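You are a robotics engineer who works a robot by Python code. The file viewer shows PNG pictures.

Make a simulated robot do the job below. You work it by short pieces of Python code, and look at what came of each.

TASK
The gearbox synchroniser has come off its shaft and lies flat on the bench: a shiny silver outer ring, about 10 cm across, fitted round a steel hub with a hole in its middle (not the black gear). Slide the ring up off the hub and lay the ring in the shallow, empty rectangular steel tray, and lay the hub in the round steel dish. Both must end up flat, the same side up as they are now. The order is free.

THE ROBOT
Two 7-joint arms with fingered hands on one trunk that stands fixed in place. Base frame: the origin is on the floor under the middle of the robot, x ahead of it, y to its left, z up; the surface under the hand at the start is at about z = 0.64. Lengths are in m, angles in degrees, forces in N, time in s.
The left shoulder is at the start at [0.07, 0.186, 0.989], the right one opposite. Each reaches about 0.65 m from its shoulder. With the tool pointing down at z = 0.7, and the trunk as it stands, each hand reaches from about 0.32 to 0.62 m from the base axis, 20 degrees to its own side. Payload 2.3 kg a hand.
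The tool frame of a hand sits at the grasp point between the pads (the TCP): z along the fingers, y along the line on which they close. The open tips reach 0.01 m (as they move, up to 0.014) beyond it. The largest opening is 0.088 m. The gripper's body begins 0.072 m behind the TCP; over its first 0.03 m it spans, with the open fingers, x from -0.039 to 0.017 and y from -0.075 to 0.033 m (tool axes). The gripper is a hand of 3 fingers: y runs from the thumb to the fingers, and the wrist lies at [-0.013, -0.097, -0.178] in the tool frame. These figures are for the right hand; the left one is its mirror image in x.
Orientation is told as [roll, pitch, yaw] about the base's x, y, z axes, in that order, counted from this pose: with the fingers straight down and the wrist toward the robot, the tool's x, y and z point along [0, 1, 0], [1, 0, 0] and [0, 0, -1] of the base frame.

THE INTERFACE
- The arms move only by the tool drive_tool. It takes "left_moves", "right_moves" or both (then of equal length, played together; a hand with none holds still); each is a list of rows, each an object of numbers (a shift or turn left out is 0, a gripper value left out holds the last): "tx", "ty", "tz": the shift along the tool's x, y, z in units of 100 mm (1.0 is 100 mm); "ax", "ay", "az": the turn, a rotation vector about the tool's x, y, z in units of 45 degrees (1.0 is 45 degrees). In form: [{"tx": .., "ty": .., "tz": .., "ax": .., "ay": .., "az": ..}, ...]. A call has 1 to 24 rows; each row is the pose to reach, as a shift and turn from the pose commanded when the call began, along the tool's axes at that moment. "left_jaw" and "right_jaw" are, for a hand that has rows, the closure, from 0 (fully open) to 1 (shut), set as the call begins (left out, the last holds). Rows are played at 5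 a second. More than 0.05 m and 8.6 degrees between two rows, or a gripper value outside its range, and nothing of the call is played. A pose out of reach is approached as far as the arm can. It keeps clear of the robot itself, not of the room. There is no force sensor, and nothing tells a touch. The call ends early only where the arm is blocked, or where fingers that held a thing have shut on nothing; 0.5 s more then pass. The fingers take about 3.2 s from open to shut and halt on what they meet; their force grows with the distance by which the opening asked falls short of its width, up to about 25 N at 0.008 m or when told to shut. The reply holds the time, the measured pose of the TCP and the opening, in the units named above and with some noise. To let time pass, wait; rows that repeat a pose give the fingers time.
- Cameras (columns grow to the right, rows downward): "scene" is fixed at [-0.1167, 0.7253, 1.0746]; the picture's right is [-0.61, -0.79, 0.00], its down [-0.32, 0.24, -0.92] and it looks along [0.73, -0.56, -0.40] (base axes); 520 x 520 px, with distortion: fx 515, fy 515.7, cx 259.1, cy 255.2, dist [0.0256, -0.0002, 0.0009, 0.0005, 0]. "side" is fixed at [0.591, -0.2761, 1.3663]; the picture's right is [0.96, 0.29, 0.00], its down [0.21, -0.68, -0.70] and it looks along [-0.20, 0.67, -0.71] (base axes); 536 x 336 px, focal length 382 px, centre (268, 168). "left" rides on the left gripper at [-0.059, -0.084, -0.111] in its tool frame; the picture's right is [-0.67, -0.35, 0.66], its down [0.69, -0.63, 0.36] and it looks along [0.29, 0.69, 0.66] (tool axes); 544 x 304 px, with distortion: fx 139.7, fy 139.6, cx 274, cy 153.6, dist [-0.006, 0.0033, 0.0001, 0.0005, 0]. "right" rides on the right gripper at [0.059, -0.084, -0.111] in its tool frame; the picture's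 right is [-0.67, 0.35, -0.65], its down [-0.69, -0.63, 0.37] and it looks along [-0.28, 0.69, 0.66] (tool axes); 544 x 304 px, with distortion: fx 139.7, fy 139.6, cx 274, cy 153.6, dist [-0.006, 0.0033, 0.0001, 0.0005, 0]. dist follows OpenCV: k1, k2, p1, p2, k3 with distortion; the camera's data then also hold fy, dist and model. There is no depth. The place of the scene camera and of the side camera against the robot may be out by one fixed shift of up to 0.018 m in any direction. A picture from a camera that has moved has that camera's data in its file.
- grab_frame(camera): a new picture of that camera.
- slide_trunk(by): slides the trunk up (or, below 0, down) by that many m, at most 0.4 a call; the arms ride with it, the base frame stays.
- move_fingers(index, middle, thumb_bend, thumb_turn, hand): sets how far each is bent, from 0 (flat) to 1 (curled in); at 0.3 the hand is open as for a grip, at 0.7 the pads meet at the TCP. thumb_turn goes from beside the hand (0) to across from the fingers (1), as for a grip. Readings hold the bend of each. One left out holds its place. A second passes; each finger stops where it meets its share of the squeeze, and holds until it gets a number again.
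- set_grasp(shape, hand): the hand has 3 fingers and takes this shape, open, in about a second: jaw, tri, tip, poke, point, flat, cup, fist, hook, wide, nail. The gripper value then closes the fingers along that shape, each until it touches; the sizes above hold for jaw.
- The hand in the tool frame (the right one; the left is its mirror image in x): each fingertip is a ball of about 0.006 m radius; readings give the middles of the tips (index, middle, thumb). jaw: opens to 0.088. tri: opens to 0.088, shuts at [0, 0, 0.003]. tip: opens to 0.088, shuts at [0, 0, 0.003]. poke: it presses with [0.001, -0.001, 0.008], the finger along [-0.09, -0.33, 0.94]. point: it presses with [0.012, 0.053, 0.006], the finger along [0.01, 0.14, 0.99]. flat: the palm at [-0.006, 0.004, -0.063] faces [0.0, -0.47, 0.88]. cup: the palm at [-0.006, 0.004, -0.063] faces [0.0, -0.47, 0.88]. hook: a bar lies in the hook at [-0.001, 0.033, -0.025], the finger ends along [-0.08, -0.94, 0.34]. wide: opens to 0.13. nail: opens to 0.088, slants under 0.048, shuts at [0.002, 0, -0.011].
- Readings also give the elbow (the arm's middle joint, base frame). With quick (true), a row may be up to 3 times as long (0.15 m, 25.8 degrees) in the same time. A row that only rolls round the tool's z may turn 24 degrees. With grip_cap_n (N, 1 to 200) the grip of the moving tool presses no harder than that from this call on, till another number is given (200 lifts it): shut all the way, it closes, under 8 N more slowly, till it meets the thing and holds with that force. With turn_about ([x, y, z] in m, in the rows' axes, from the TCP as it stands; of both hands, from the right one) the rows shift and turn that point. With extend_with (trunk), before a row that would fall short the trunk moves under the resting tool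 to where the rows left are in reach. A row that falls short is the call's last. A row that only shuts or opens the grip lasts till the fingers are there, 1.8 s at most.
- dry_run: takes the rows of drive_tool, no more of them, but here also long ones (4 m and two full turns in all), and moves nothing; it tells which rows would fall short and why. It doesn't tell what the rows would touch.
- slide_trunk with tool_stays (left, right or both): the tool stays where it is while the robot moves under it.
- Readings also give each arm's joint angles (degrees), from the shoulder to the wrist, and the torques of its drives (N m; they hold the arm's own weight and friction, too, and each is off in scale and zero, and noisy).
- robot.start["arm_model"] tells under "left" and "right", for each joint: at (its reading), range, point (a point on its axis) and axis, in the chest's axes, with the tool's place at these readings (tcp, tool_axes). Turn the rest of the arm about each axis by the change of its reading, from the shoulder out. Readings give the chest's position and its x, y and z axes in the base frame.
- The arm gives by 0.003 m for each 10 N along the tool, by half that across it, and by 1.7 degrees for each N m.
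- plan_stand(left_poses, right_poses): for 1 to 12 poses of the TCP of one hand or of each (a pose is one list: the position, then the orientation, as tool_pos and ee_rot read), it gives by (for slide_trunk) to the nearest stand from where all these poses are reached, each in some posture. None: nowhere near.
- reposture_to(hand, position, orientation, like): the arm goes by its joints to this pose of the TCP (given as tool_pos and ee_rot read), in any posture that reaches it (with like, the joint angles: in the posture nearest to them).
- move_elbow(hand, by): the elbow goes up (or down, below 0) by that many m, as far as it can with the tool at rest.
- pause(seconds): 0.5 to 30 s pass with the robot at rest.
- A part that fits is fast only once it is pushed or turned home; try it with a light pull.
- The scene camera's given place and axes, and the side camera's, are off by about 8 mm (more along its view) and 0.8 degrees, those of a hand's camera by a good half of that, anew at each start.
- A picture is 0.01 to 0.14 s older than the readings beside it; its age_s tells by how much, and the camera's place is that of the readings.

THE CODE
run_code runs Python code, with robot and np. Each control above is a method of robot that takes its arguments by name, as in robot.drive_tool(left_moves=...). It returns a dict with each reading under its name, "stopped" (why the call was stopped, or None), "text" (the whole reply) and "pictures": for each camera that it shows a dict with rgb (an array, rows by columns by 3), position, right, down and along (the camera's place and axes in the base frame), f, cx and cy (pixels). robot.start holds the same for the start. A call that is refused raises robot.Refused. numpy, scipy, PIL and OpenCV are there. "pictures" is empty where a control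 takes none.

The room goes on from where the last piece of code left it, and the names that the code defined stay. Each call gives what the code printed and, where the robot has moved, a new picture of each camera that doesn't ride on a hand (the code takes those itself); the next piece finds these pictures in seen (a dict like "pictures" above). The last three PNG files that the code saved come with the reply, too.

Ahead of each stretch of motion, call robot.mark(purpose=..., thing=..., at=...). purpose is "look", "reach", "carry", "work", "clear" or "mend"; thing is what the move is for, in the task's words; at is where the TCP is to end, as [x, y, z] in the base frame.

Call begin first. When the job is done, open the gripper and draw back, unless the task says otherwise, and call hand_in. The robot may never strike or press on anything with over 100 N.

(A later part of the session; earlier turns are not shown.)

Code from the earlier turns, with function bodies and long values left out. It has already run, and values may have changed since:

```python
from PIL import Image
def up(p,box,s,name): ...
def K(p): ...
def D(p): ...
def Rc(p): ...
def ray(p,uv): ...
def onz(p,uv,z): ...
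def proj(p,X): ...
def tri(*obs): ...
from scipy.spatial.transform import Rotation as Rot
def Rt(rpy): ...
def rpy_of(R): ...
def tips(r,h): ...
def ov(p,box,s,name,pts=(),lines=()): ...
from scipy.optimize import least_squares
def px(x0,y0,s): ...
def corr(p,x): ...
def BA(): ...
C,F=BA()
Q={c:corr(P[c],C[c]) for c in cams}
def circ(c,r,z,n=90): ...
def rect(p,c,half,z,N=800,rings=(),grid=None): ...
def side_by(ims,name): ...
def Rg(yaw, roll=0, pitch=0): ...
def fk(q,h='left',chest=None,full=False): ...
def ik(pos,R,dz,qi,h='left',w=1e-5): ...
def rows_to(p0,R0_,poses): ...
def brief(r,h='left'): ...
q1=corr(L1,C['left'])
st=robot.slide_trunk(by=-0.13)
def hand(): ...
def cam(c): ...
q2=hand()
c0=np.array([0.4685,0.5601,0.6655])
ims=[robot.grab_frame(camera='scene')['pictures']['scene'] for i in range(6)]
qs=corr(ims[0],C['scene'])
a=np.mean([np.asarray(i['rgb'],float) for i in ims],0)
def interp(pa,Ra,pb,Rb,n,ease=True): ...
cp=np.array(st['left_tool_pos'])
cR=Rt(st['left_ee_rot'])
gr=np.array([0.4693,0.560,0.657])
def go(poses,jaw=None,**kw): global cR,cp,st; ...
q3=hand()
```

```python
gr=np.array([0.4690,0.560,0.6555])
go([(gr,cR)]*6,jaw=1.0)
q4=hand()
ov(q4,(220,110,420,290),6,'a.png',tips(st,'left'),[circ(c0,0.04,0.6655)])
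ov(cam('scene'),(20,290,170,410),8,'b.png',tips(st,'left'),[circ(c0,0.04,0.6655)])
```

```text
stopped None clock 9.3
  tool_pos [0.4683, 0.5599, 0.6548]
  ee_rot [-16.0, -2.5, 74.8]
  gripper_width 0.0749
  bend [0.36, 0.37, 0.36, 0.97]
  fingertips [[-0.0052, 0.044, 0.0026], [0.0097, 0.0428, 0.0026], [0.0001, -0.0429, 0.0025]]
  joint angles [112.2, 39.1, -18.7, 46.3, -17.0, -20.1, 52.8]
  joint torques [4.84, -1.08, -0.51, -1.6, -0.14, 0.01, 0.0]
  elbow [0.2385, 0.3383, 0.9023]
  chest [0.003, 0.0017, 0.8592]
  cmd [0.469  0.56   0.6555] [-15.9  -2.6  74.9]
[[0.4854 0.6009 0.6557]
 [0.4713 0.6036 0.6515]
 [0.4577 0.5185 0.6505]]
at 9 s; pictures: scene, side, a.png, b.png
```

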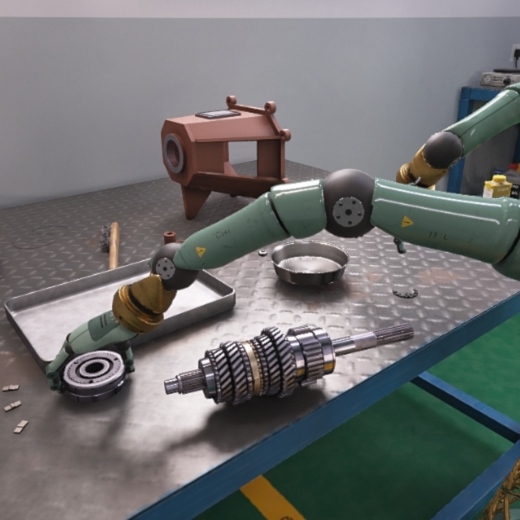

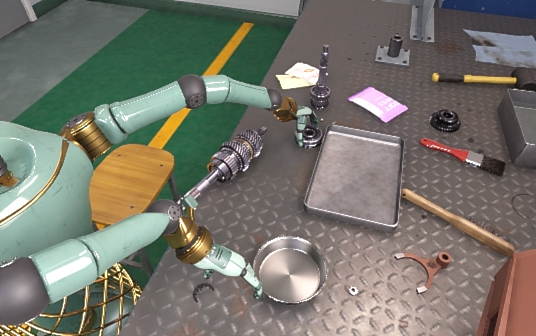

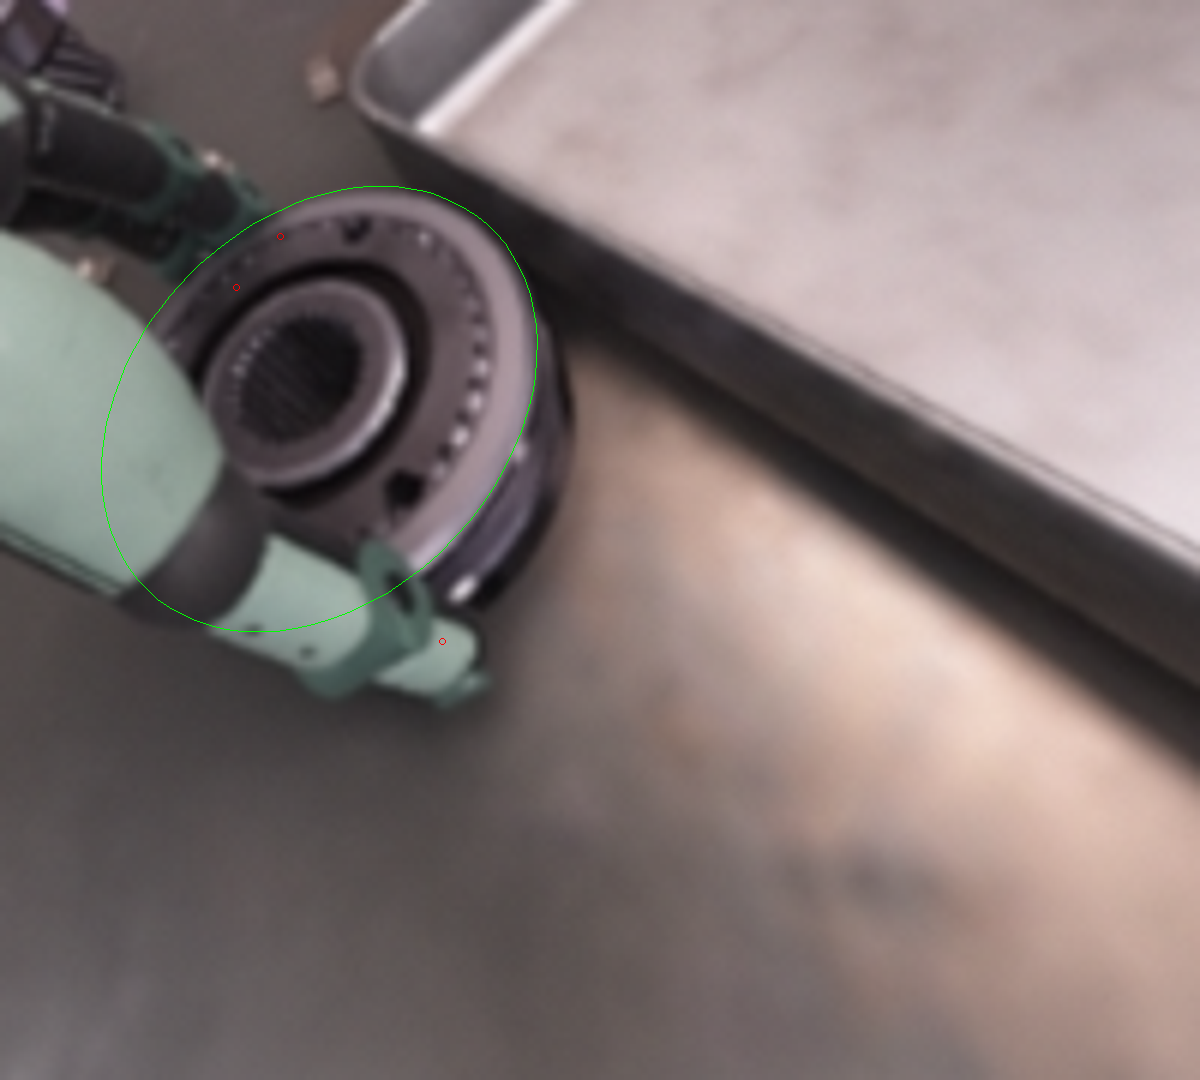

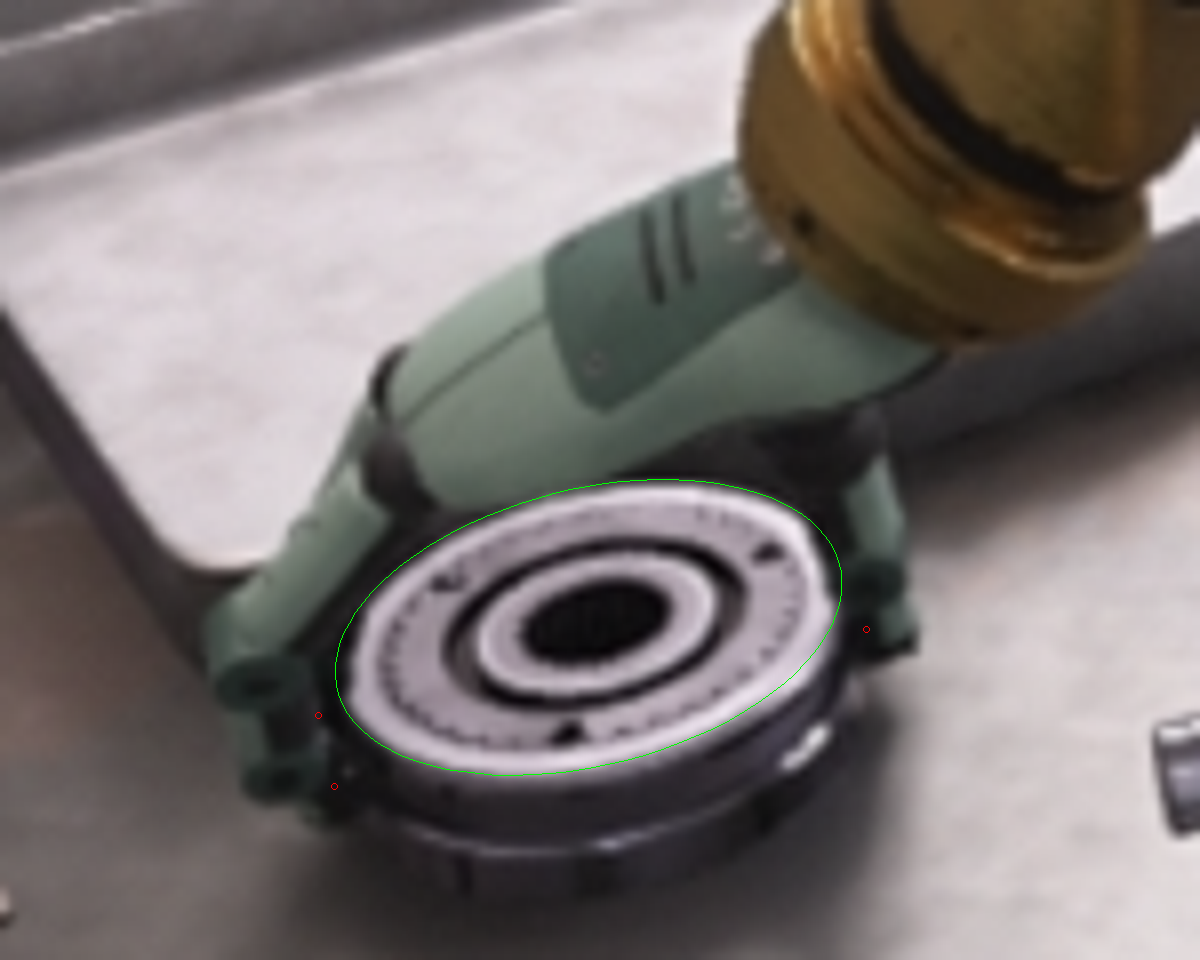

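```python
st_grip=st
robot.mark(purpose='work',thing='silver outer ring',at=[0.469,0.56,0.705])
go(interp(cp,cR,cp+[0,0,0.015],cR,6,ease=False))
q5=hand()
dz=st['left_tool_pos'][2]-st_grip['left_tool_pos'][2]
ov(q5,(220,110,420,290),6,'a.png',tips(st,'left'),[circ(c0,0.04,0.6655+dz)])
ov(cam('scene'),(20,290,170,410),8,'b.png',tips(st,'left'),[circ(c0,0.04,0.6655+dz)])
```

```text
stopped None clock 10.8
  tool_pos [0.4689, 0.5611, 0.6684]
  ee_rot [-16.0, -2.5, 75.0]
  gripper_width 0.0745
  bend [0.35, 0.4, 0.35, 0.99]
  fingertips [[-0.0059, 0.0429, 0.0035], [0.0098, 0.0391, 0.003], [0.0011, -0.0438, 0.0027]]
  joint angles [115.8, 38.4, -20.5, 48.5, -17.5, -20.7, 52.8]
  joint torques [7.3, -2.82, -0.37, -3.48, -0.07, 0.69, 0.04]
  elbow [0.2361, 0.3332, 0.9141]
  chest [0.0057, 0.0041, 0.8587]
  cmd [0.469  0.56   0.6705] [-15.9  -2.6  74.9]
[[0.4864 0.6009 0.6685]
 [0.4708 0.6013 0.6645]
 [0.4573 0.519  0.6636]]
at 11 s; pictures: scene, side, a.png, b.png
```

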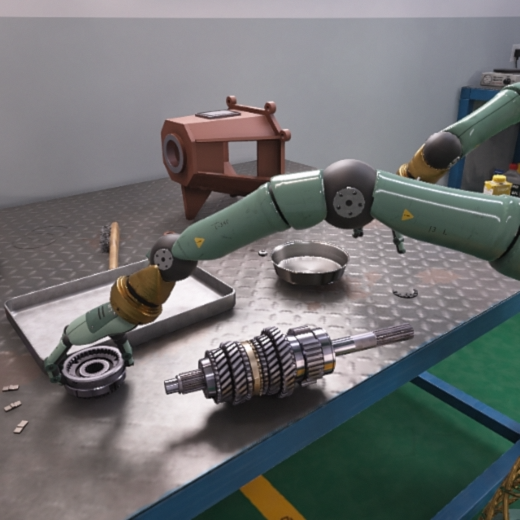

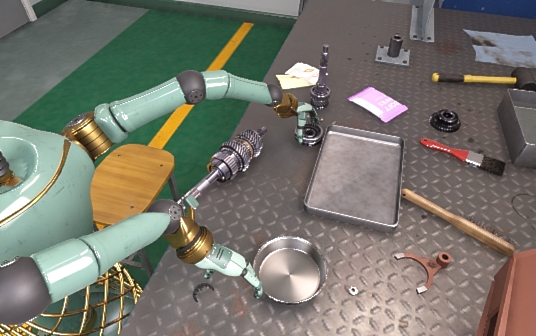

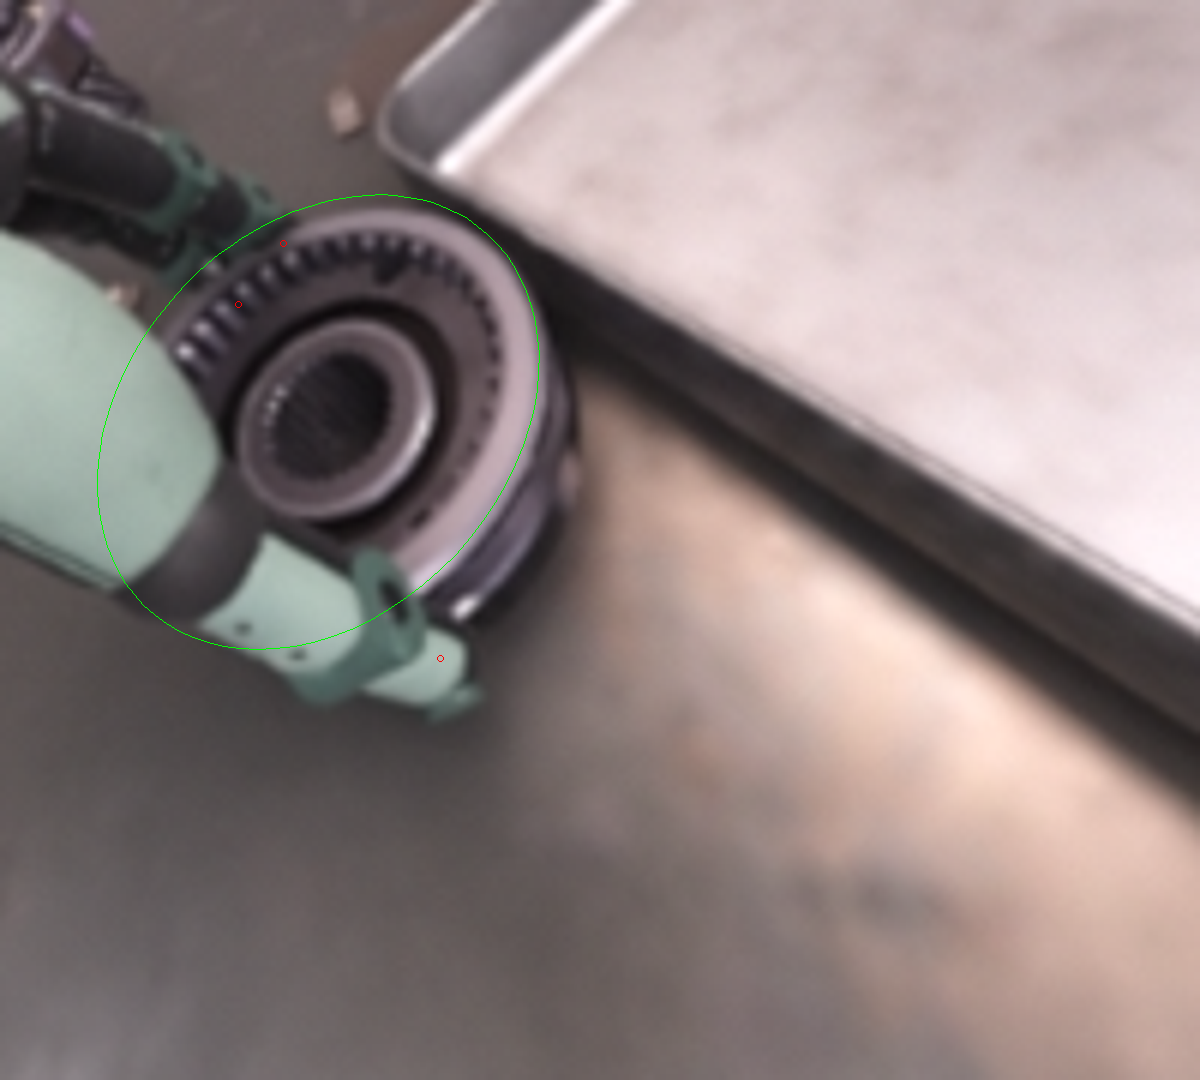

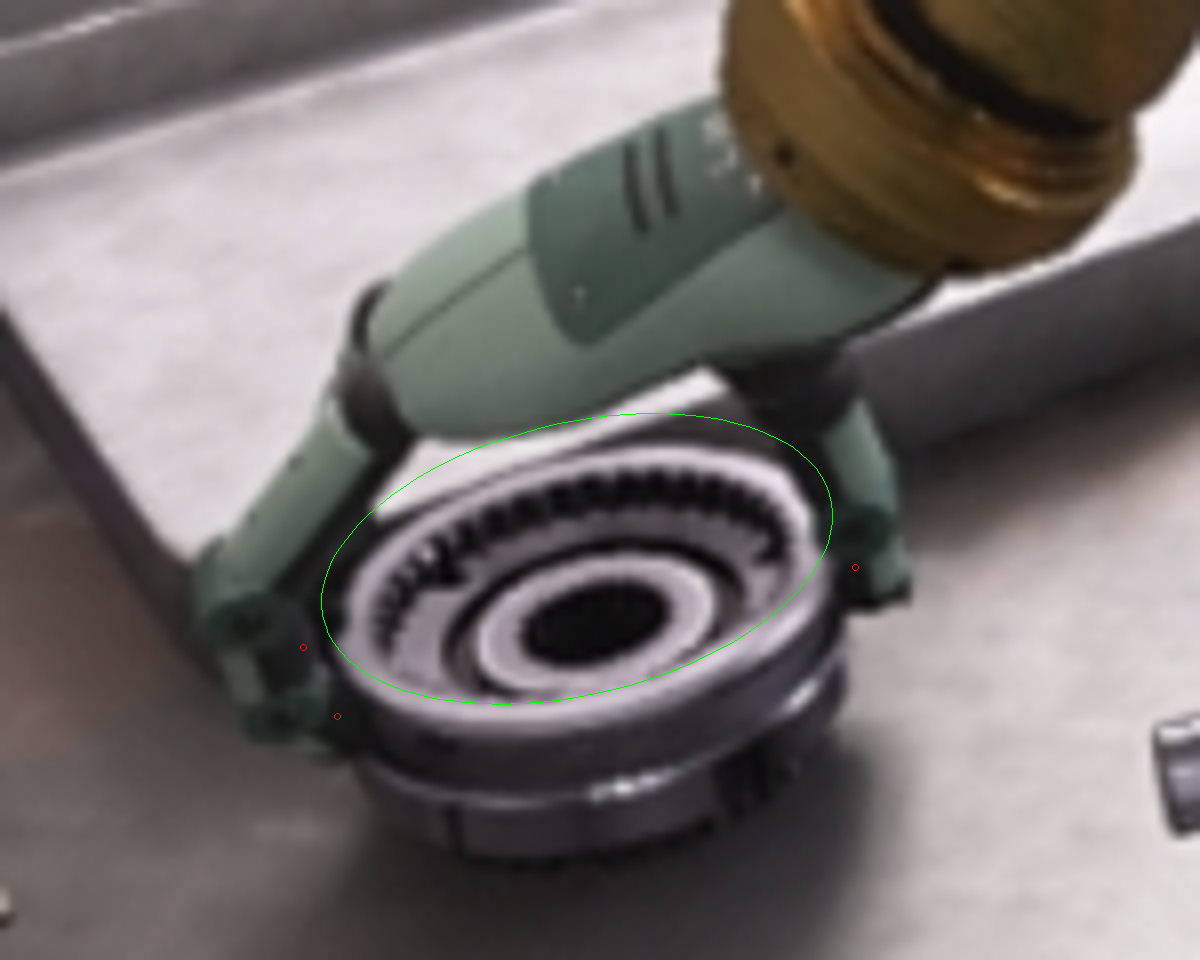

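```python
from scipy.ndimage import map_coordinates, gaussian_filter1d
def ringpts(x,r,ang,h=0):
    R=Rot.from_rotvec([x[3],x[4],0]).as_matrix(); a=np.radians(np.atleast_1d(ang)).astype(float)
    return x[:3]+np.c_[r*np.cos(a),r*np.sin(a),np.full(len(a),h)]@R.T
def normals(q,x,r,ang):
    u=proj(q,ringpts(x,r,ang)); t=proj(q,ringpts(x,r,ang+1))-u; t/=np.linalg.norm(t,axis=1)[:,None]
    n=np.c_[t[:,1],-t[:,0]]; o=proj(q,ringpts(x,r+.001,ang))-u; n*=np.sign((n*o).sum(1))[:,None]; return u,n
def edges(q,x,r,ang,sign,w=2.5):
    G=np.asarray(q['rgb'],float).mean(2); u,n=normals(q,x,r,ang); s=np.arange(-w-1,w+1.01,.1); out=[]
    for a,b in zip(u,n):
        pr=map_coordinates(G,[a[1]+s*b[1],a[0]+s*b[0]],order=3); d=sign*gaussian_filter1d(pr,4,order=1)
        d[np.abs(s)>w]=-1e9; out.append(a+b*s[np.argmax(d)])
    return np.array(out)
def fitring(x,specs,it=3):
    x=np.array(x,float)
    for k in range(it):
        E=[edges(q,x,r,ang,sg,w=(2.5 if k==0 else 1.5)) for q,r,ang,sg in specs]
        def f(y):
            o=[]
            for (q,r,ang,sg),e in zip(specs,E):
                u,n=normals(q,y,r,ang); o+=list(((e-u)*n).sum(1))
            return np.array(o)
        s=least_squares(f,x,loss='soft_l1',f_scale=.3,x_scale=[.001]*3+[.02]*2); x=s.x
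    print('ring',x[:3],'tilt rx,ry',np.degrees(x[3:]).round(1),'rms',np.sqrt(np.mean(s.fun**2)).round(2)); return x
A=lambda a,b:np.arange(a,b,4.)
def specs(s,h): return [(s,.0392,A(-65,20),-1),(s,.0335,A(130,220),1),(s,.0335,A(-60,60),1),(h,.0392,A(-10,55),-1),(h,.0335,A(-100,30),1)]
x0=fitring(np.r_[c0,0,0],specs(Q['scene'],q4))
s5=cam('scene')
x5=fitring(np.r_[c0+[0,0,.009],0,0.03],specs(s5,q5))
L=lambda x:[ringpts(x,r,np.arange(0,361,4.)) for r in(.0392,.0335)]
ov(q5,(220,110,360,240),7,'a.png',[],L(x5)); ov(s5,(40,320,150,410),9,'b.png',[],L(x5))
```

```text
ring [0.4687 0.5601 0.6646] tilt rx,ry [-0.3 -0.2] rms 0.37
ring [0.4703 0.5623 0.6736] tilt rx,ry [-1.3  3.9] rms 0.71
at 11 s; pictures: a.png, b.png
```

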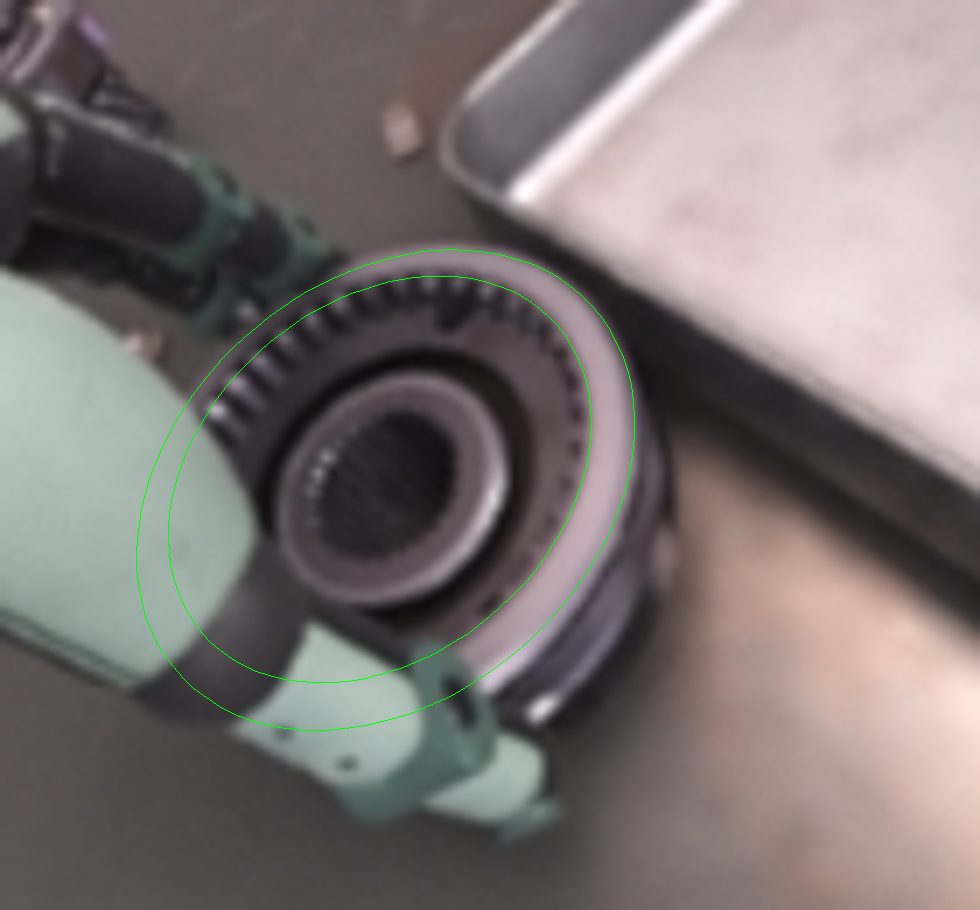

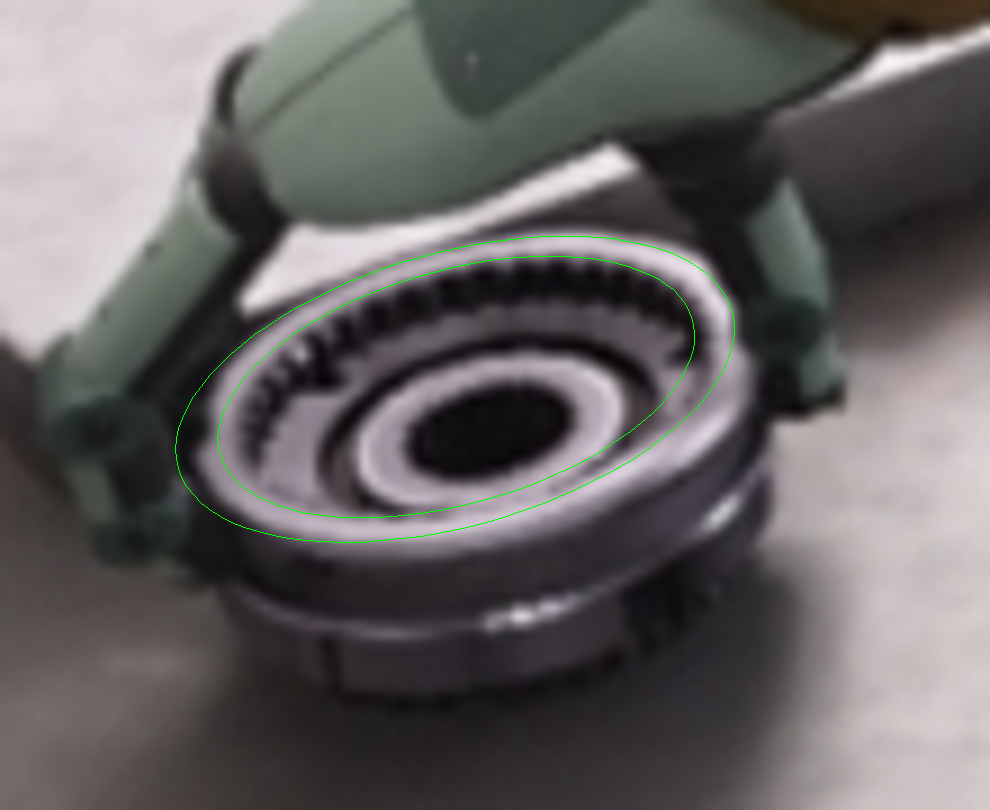

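```python
st5=st
go(interp(cp,cR,cp+[0,0,0.030],cR,9,ease=False))
q6=hand(); s6=cam('scene'); d6=cam('side')
dz=st['left_tool_pos'][2]-st5['left_tool_pos'][2]
x6=np.r_[0.4695,0.561,0.6736+dz,0,0.05]
ov(q6,(220,110,360,240),7,'a.png',tips(st,'left'),L(x6)); ov(s6,(20,290,170,410),8,'b.png',tips(st,'left'),L(x6)); ov(d6,(270,90,350,165),10,'c.png',tips(st,'left'))
```

```text
stopped stopped in row 8 (left hand): the held thing left the tool; the commanded pose is now the measured one clock 12.8
  tool_pos [0.4673, 0.5593, 0.6949]
  ee_rot [-15.8, -2.5, 74.8]
  gripper_width 0.0049
  bend [0.67, 0.65, 0.68, 1.0]
  fingertips [[-0.0048, 0.0094, 0.0037], [0.0094, 0.0111, 0.004], [-0.0001, -0.009, 0.0029]]
  joint angles [120.3, 38.0, -21.6, 48.4, -17.9, -24.5, 51.4]
  joint torques [5.27, -3.04, 0.12, -2.73, 0.04, 0.34, 0.1]
  elbow [0.2305, 0.3354, 0.9261]
  chest [0.0045, 0.0035, 0.8597]
  cmd [0.469  0.56   0.7005] [-15.9  -2.6  74.9]
[[0.4752 0.567  0.6931]
 [0.4626 0.5724 0.689 ]
 [0.4658 0.5505 0.6917]]
clock: 12.8
left_tool_pos: [0.4673, 0.5593, 0.6949]
left_ee_rot: [-15.8, -2.5, 74.8]
left_gripper_width: 0.0049
left_shape: wide
left_bend: [0.67, 0.65, 0.68, 1.0]
left_fingertips: [[-0.0048, 0.0094, 0.0037], [0.0094, 0.0111, 0.004], [-0.0001, -0.009, 0.0029]]
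left_joint angles: [120.3, 38.0, -21.6, 48.4, -17.9, -24.5, 51.4]
left_joint torques: [5.27, -3.04, 0.12, -2.73, 0.04, 0.34, 0.1]
left_elbow: [0.2305, 0.3354, 0.9261]
right_tool_pos: [0.4384, 0.034, 0.7182]
right_ee_rot: [-0.2, 0.1, 0.2]
right_gripper_width: 0.0877
right_shape: jaw
right_bend: [0.3, 0.3, 0.3, 0.97]
right_fingertips: [[0.0049, 0.0488, 0.0018], [-0.0085, 0.0495, 0.0031], [-0.0006, -0.0497, 0.0012]]
right_joint angles: [122.3, 0.7, 62.3, 92.2, 83.3, 62.4, -85.7]
right_joint torques: [4.27, 1.67, 1.98, -2.74, -0.18, -0.02, -0.04]
right_elbow: [0.2679, -0.1673, 0.9734]
left joints allow a turn about the tool's z of: [50.0, -20.0]
trunk travel left (down, up): [-0.416, 0.424]
chest position: [0.0045, 0.0035, 0.8597]
chest axes: [[1.0, -0.0003, -0.005], [0.0003, 1.0, -0.0034], [0.005, 0.0034, 1.0]]
stopped in row 8 (left hand): the held thing left the tool; the commanded pose is now the measured one
at 13 s; pictures: scene, side, a.png, b.png, c.png
```

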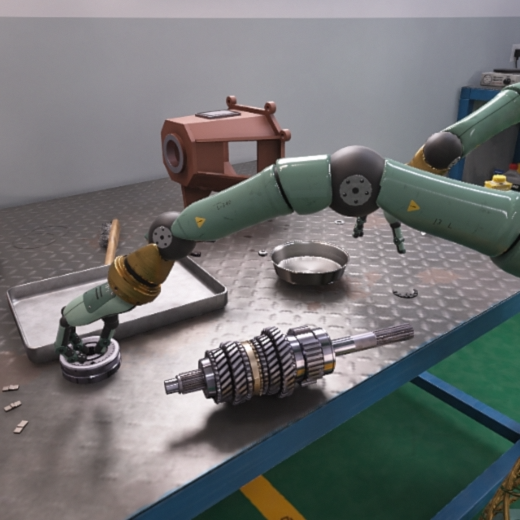

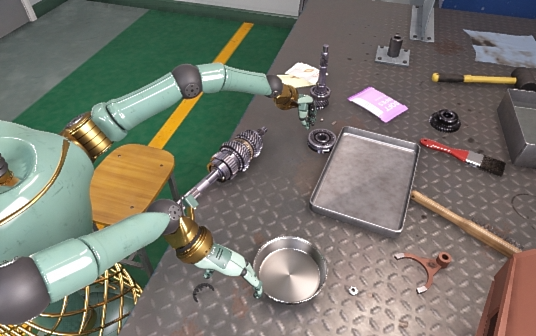

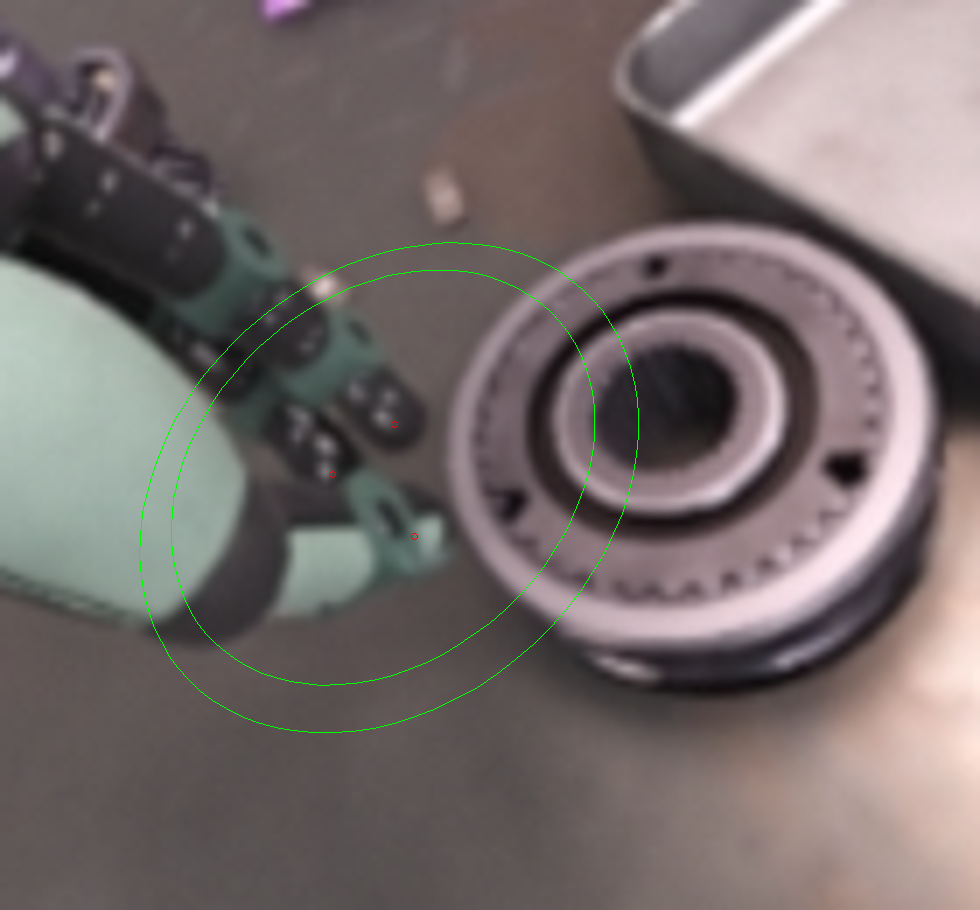

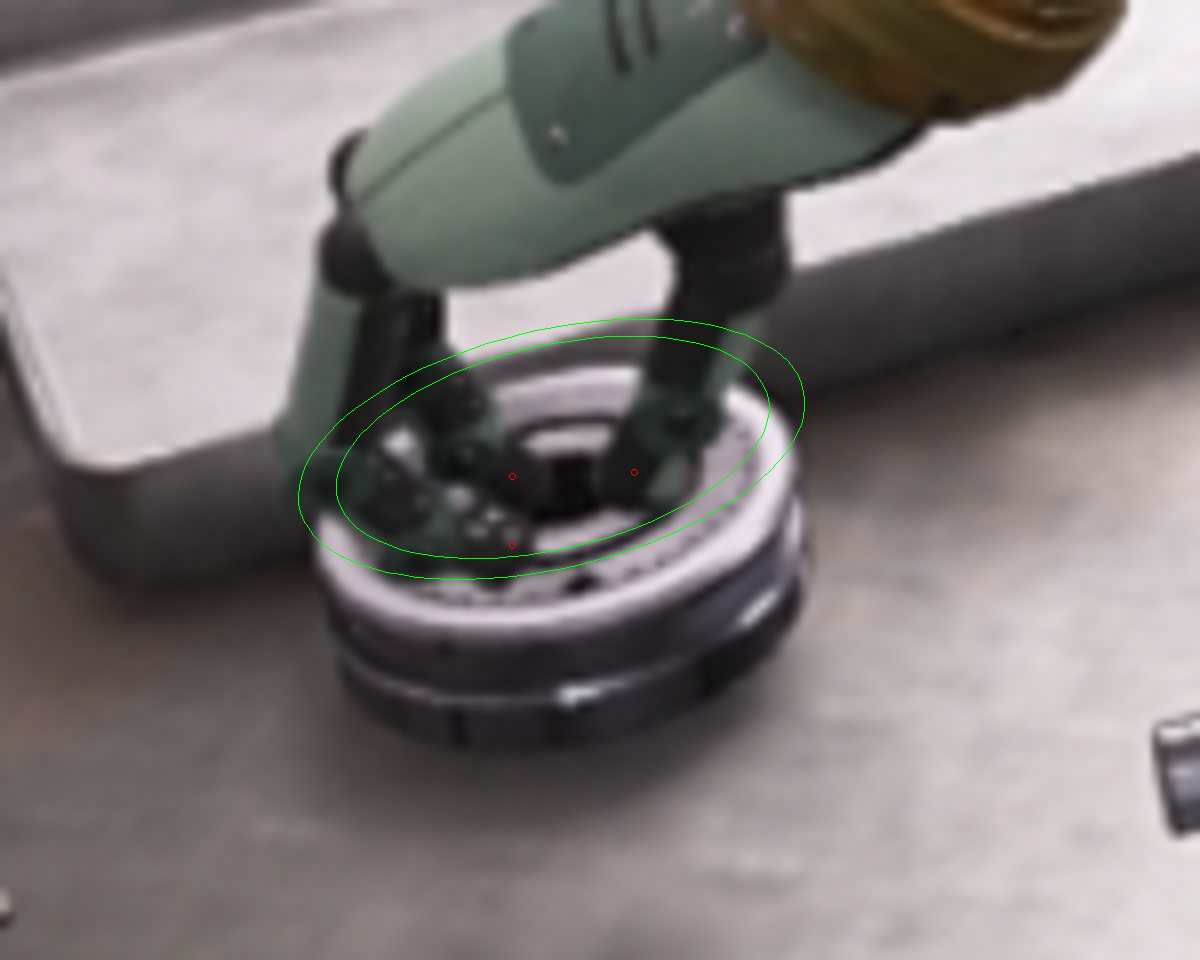

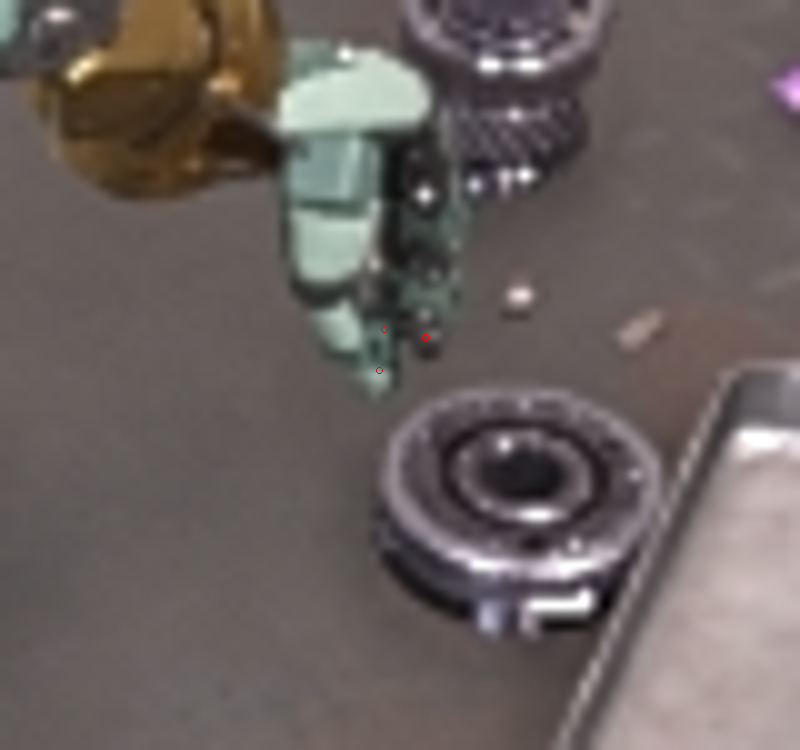

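```python
cp=np.array(st['left_tool_pos']); cR=Rt(st['left_ee_rot']); st6=st
h=px(220,110,7); e=px(270,90,10)
c1,err=tri((q6,h(668,408)),(d6,e(522,474))); print(c1,err)
side_by([rect(q,c1,0.07,0.665,500,rings=(.01,.02,.03,.04,.05)) for q in(q6,s6,d6)],'a.png')
side_by([rect(q,(0.58,0.45),0.25,0.668,800,grid=0.05) for q in(s6,d6)],'b.png')
ov(q6,(122,0,544,304),3,'c.png')
```

```text
[0.5095 0.5518 0.6639] [array([-0. ,  0.5]), array([ 0.2, -0.1])]
at 13 s; pictures: a.png, b.png, c.png
```

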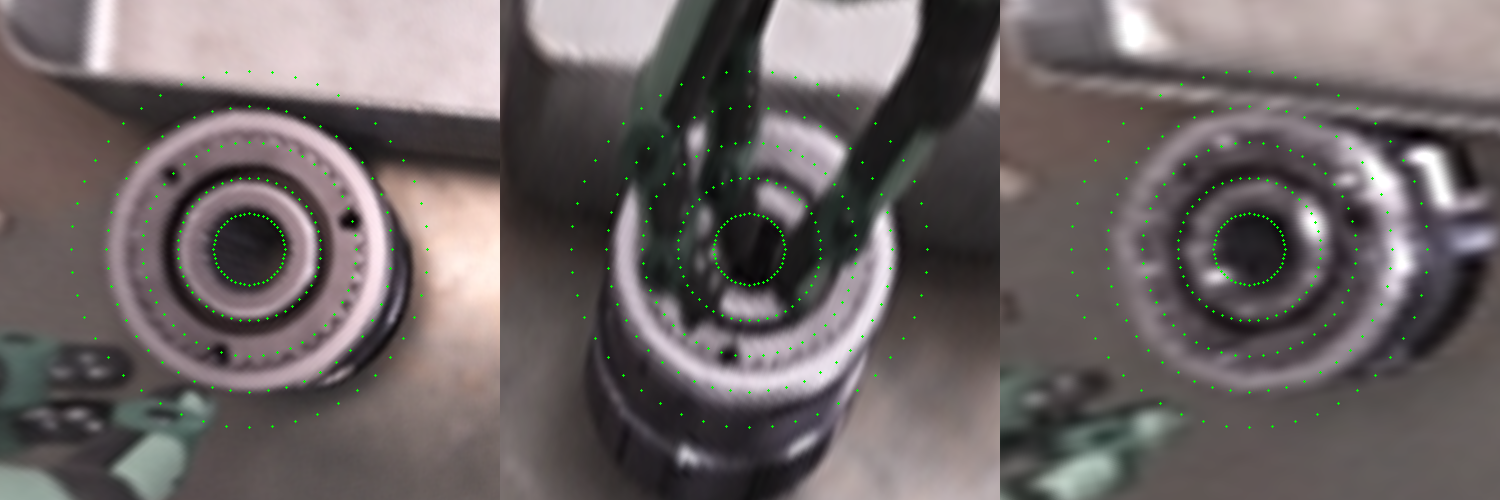

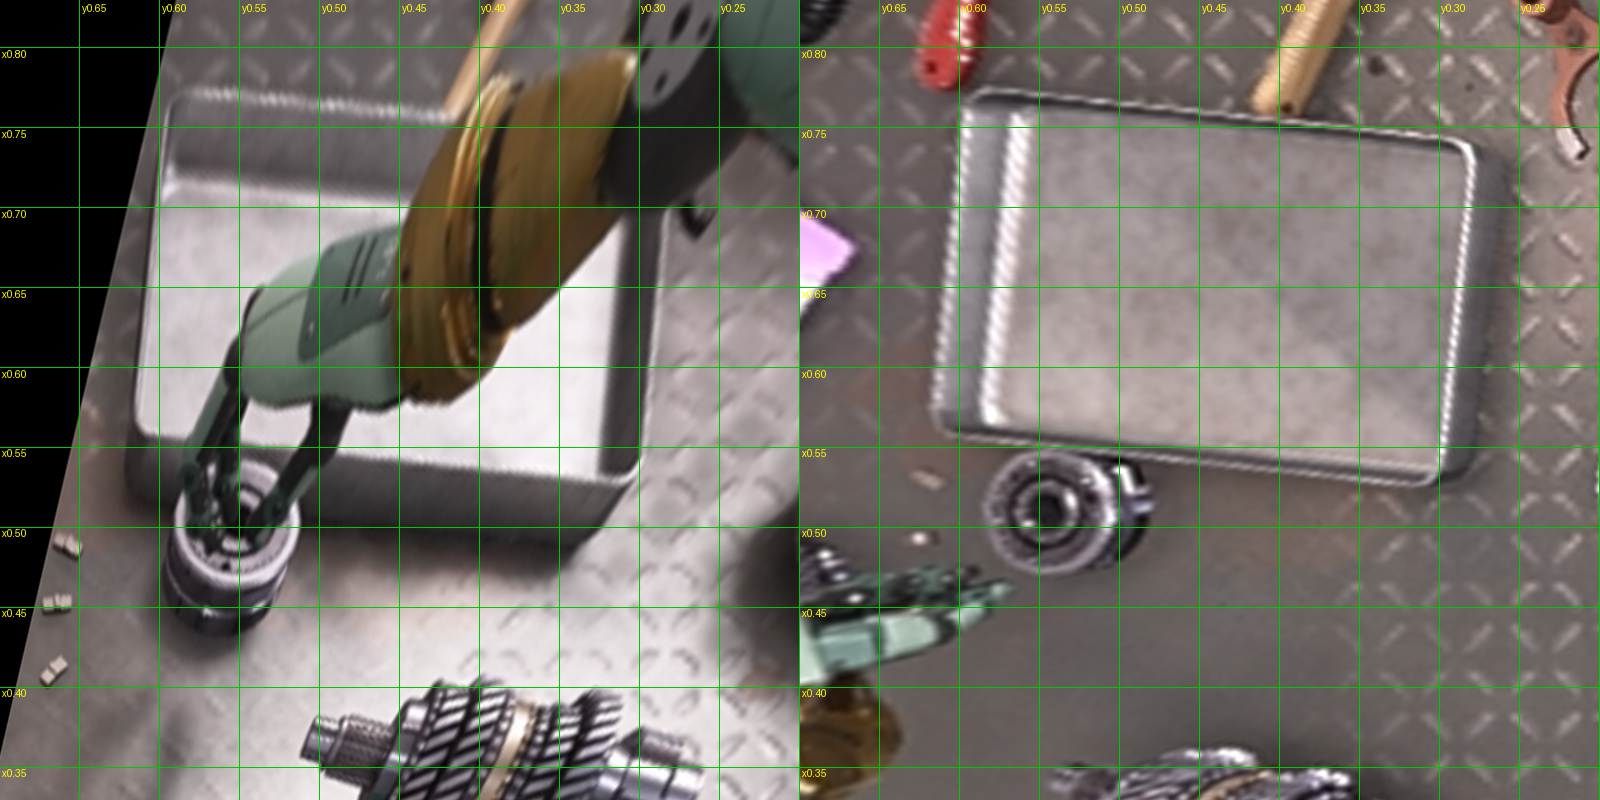

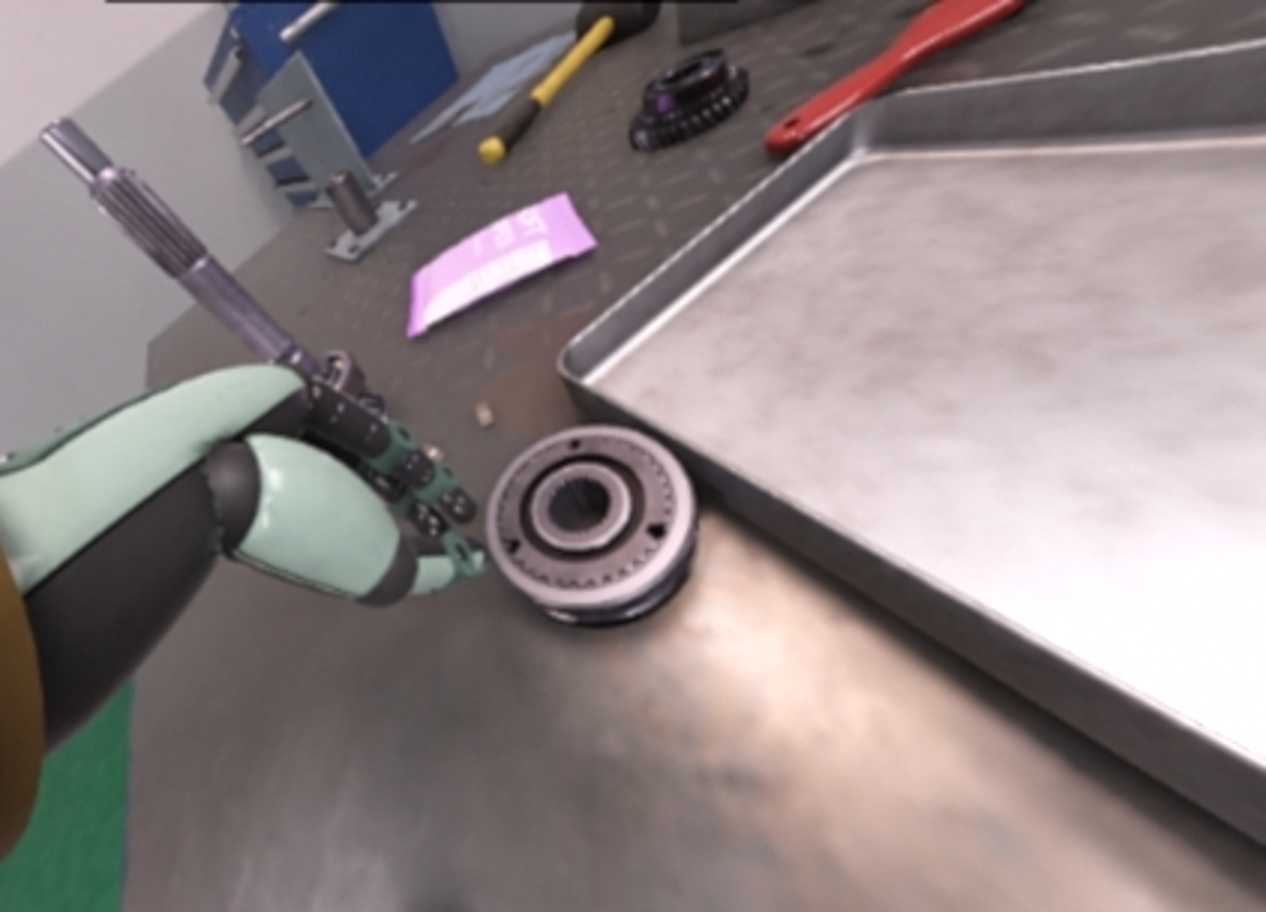

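```python
side_by([rect(q,c0,0.075,0.665,600,rings=(.01,.02,.04)) for q in(q3,q4,q5)],'a.png')
def crop(q,box,s,gam=0.6):
    a=(255*(np.asarray(q['rgb'],float)/255)**gam).astype(np.uint8)
    im=Image.fromarray(a).crop(box); return im.resize((im.width*s,im.height*s),Image.BICUBIC)
b=(215,115,325,240)
i4,i5=crop(q4,b,7),crop(q5,b,7)
side_by([i4,i5],'b.png')
Image.merge('RGB',(i4.convert('L'),i5.convert('L'),i5.convert('L'))).save('c.png')
print(robot.grab_frame(camera='left')['text'])
```

```text
taken
at 13 s; pictures: a.png, b.png, c.png
```

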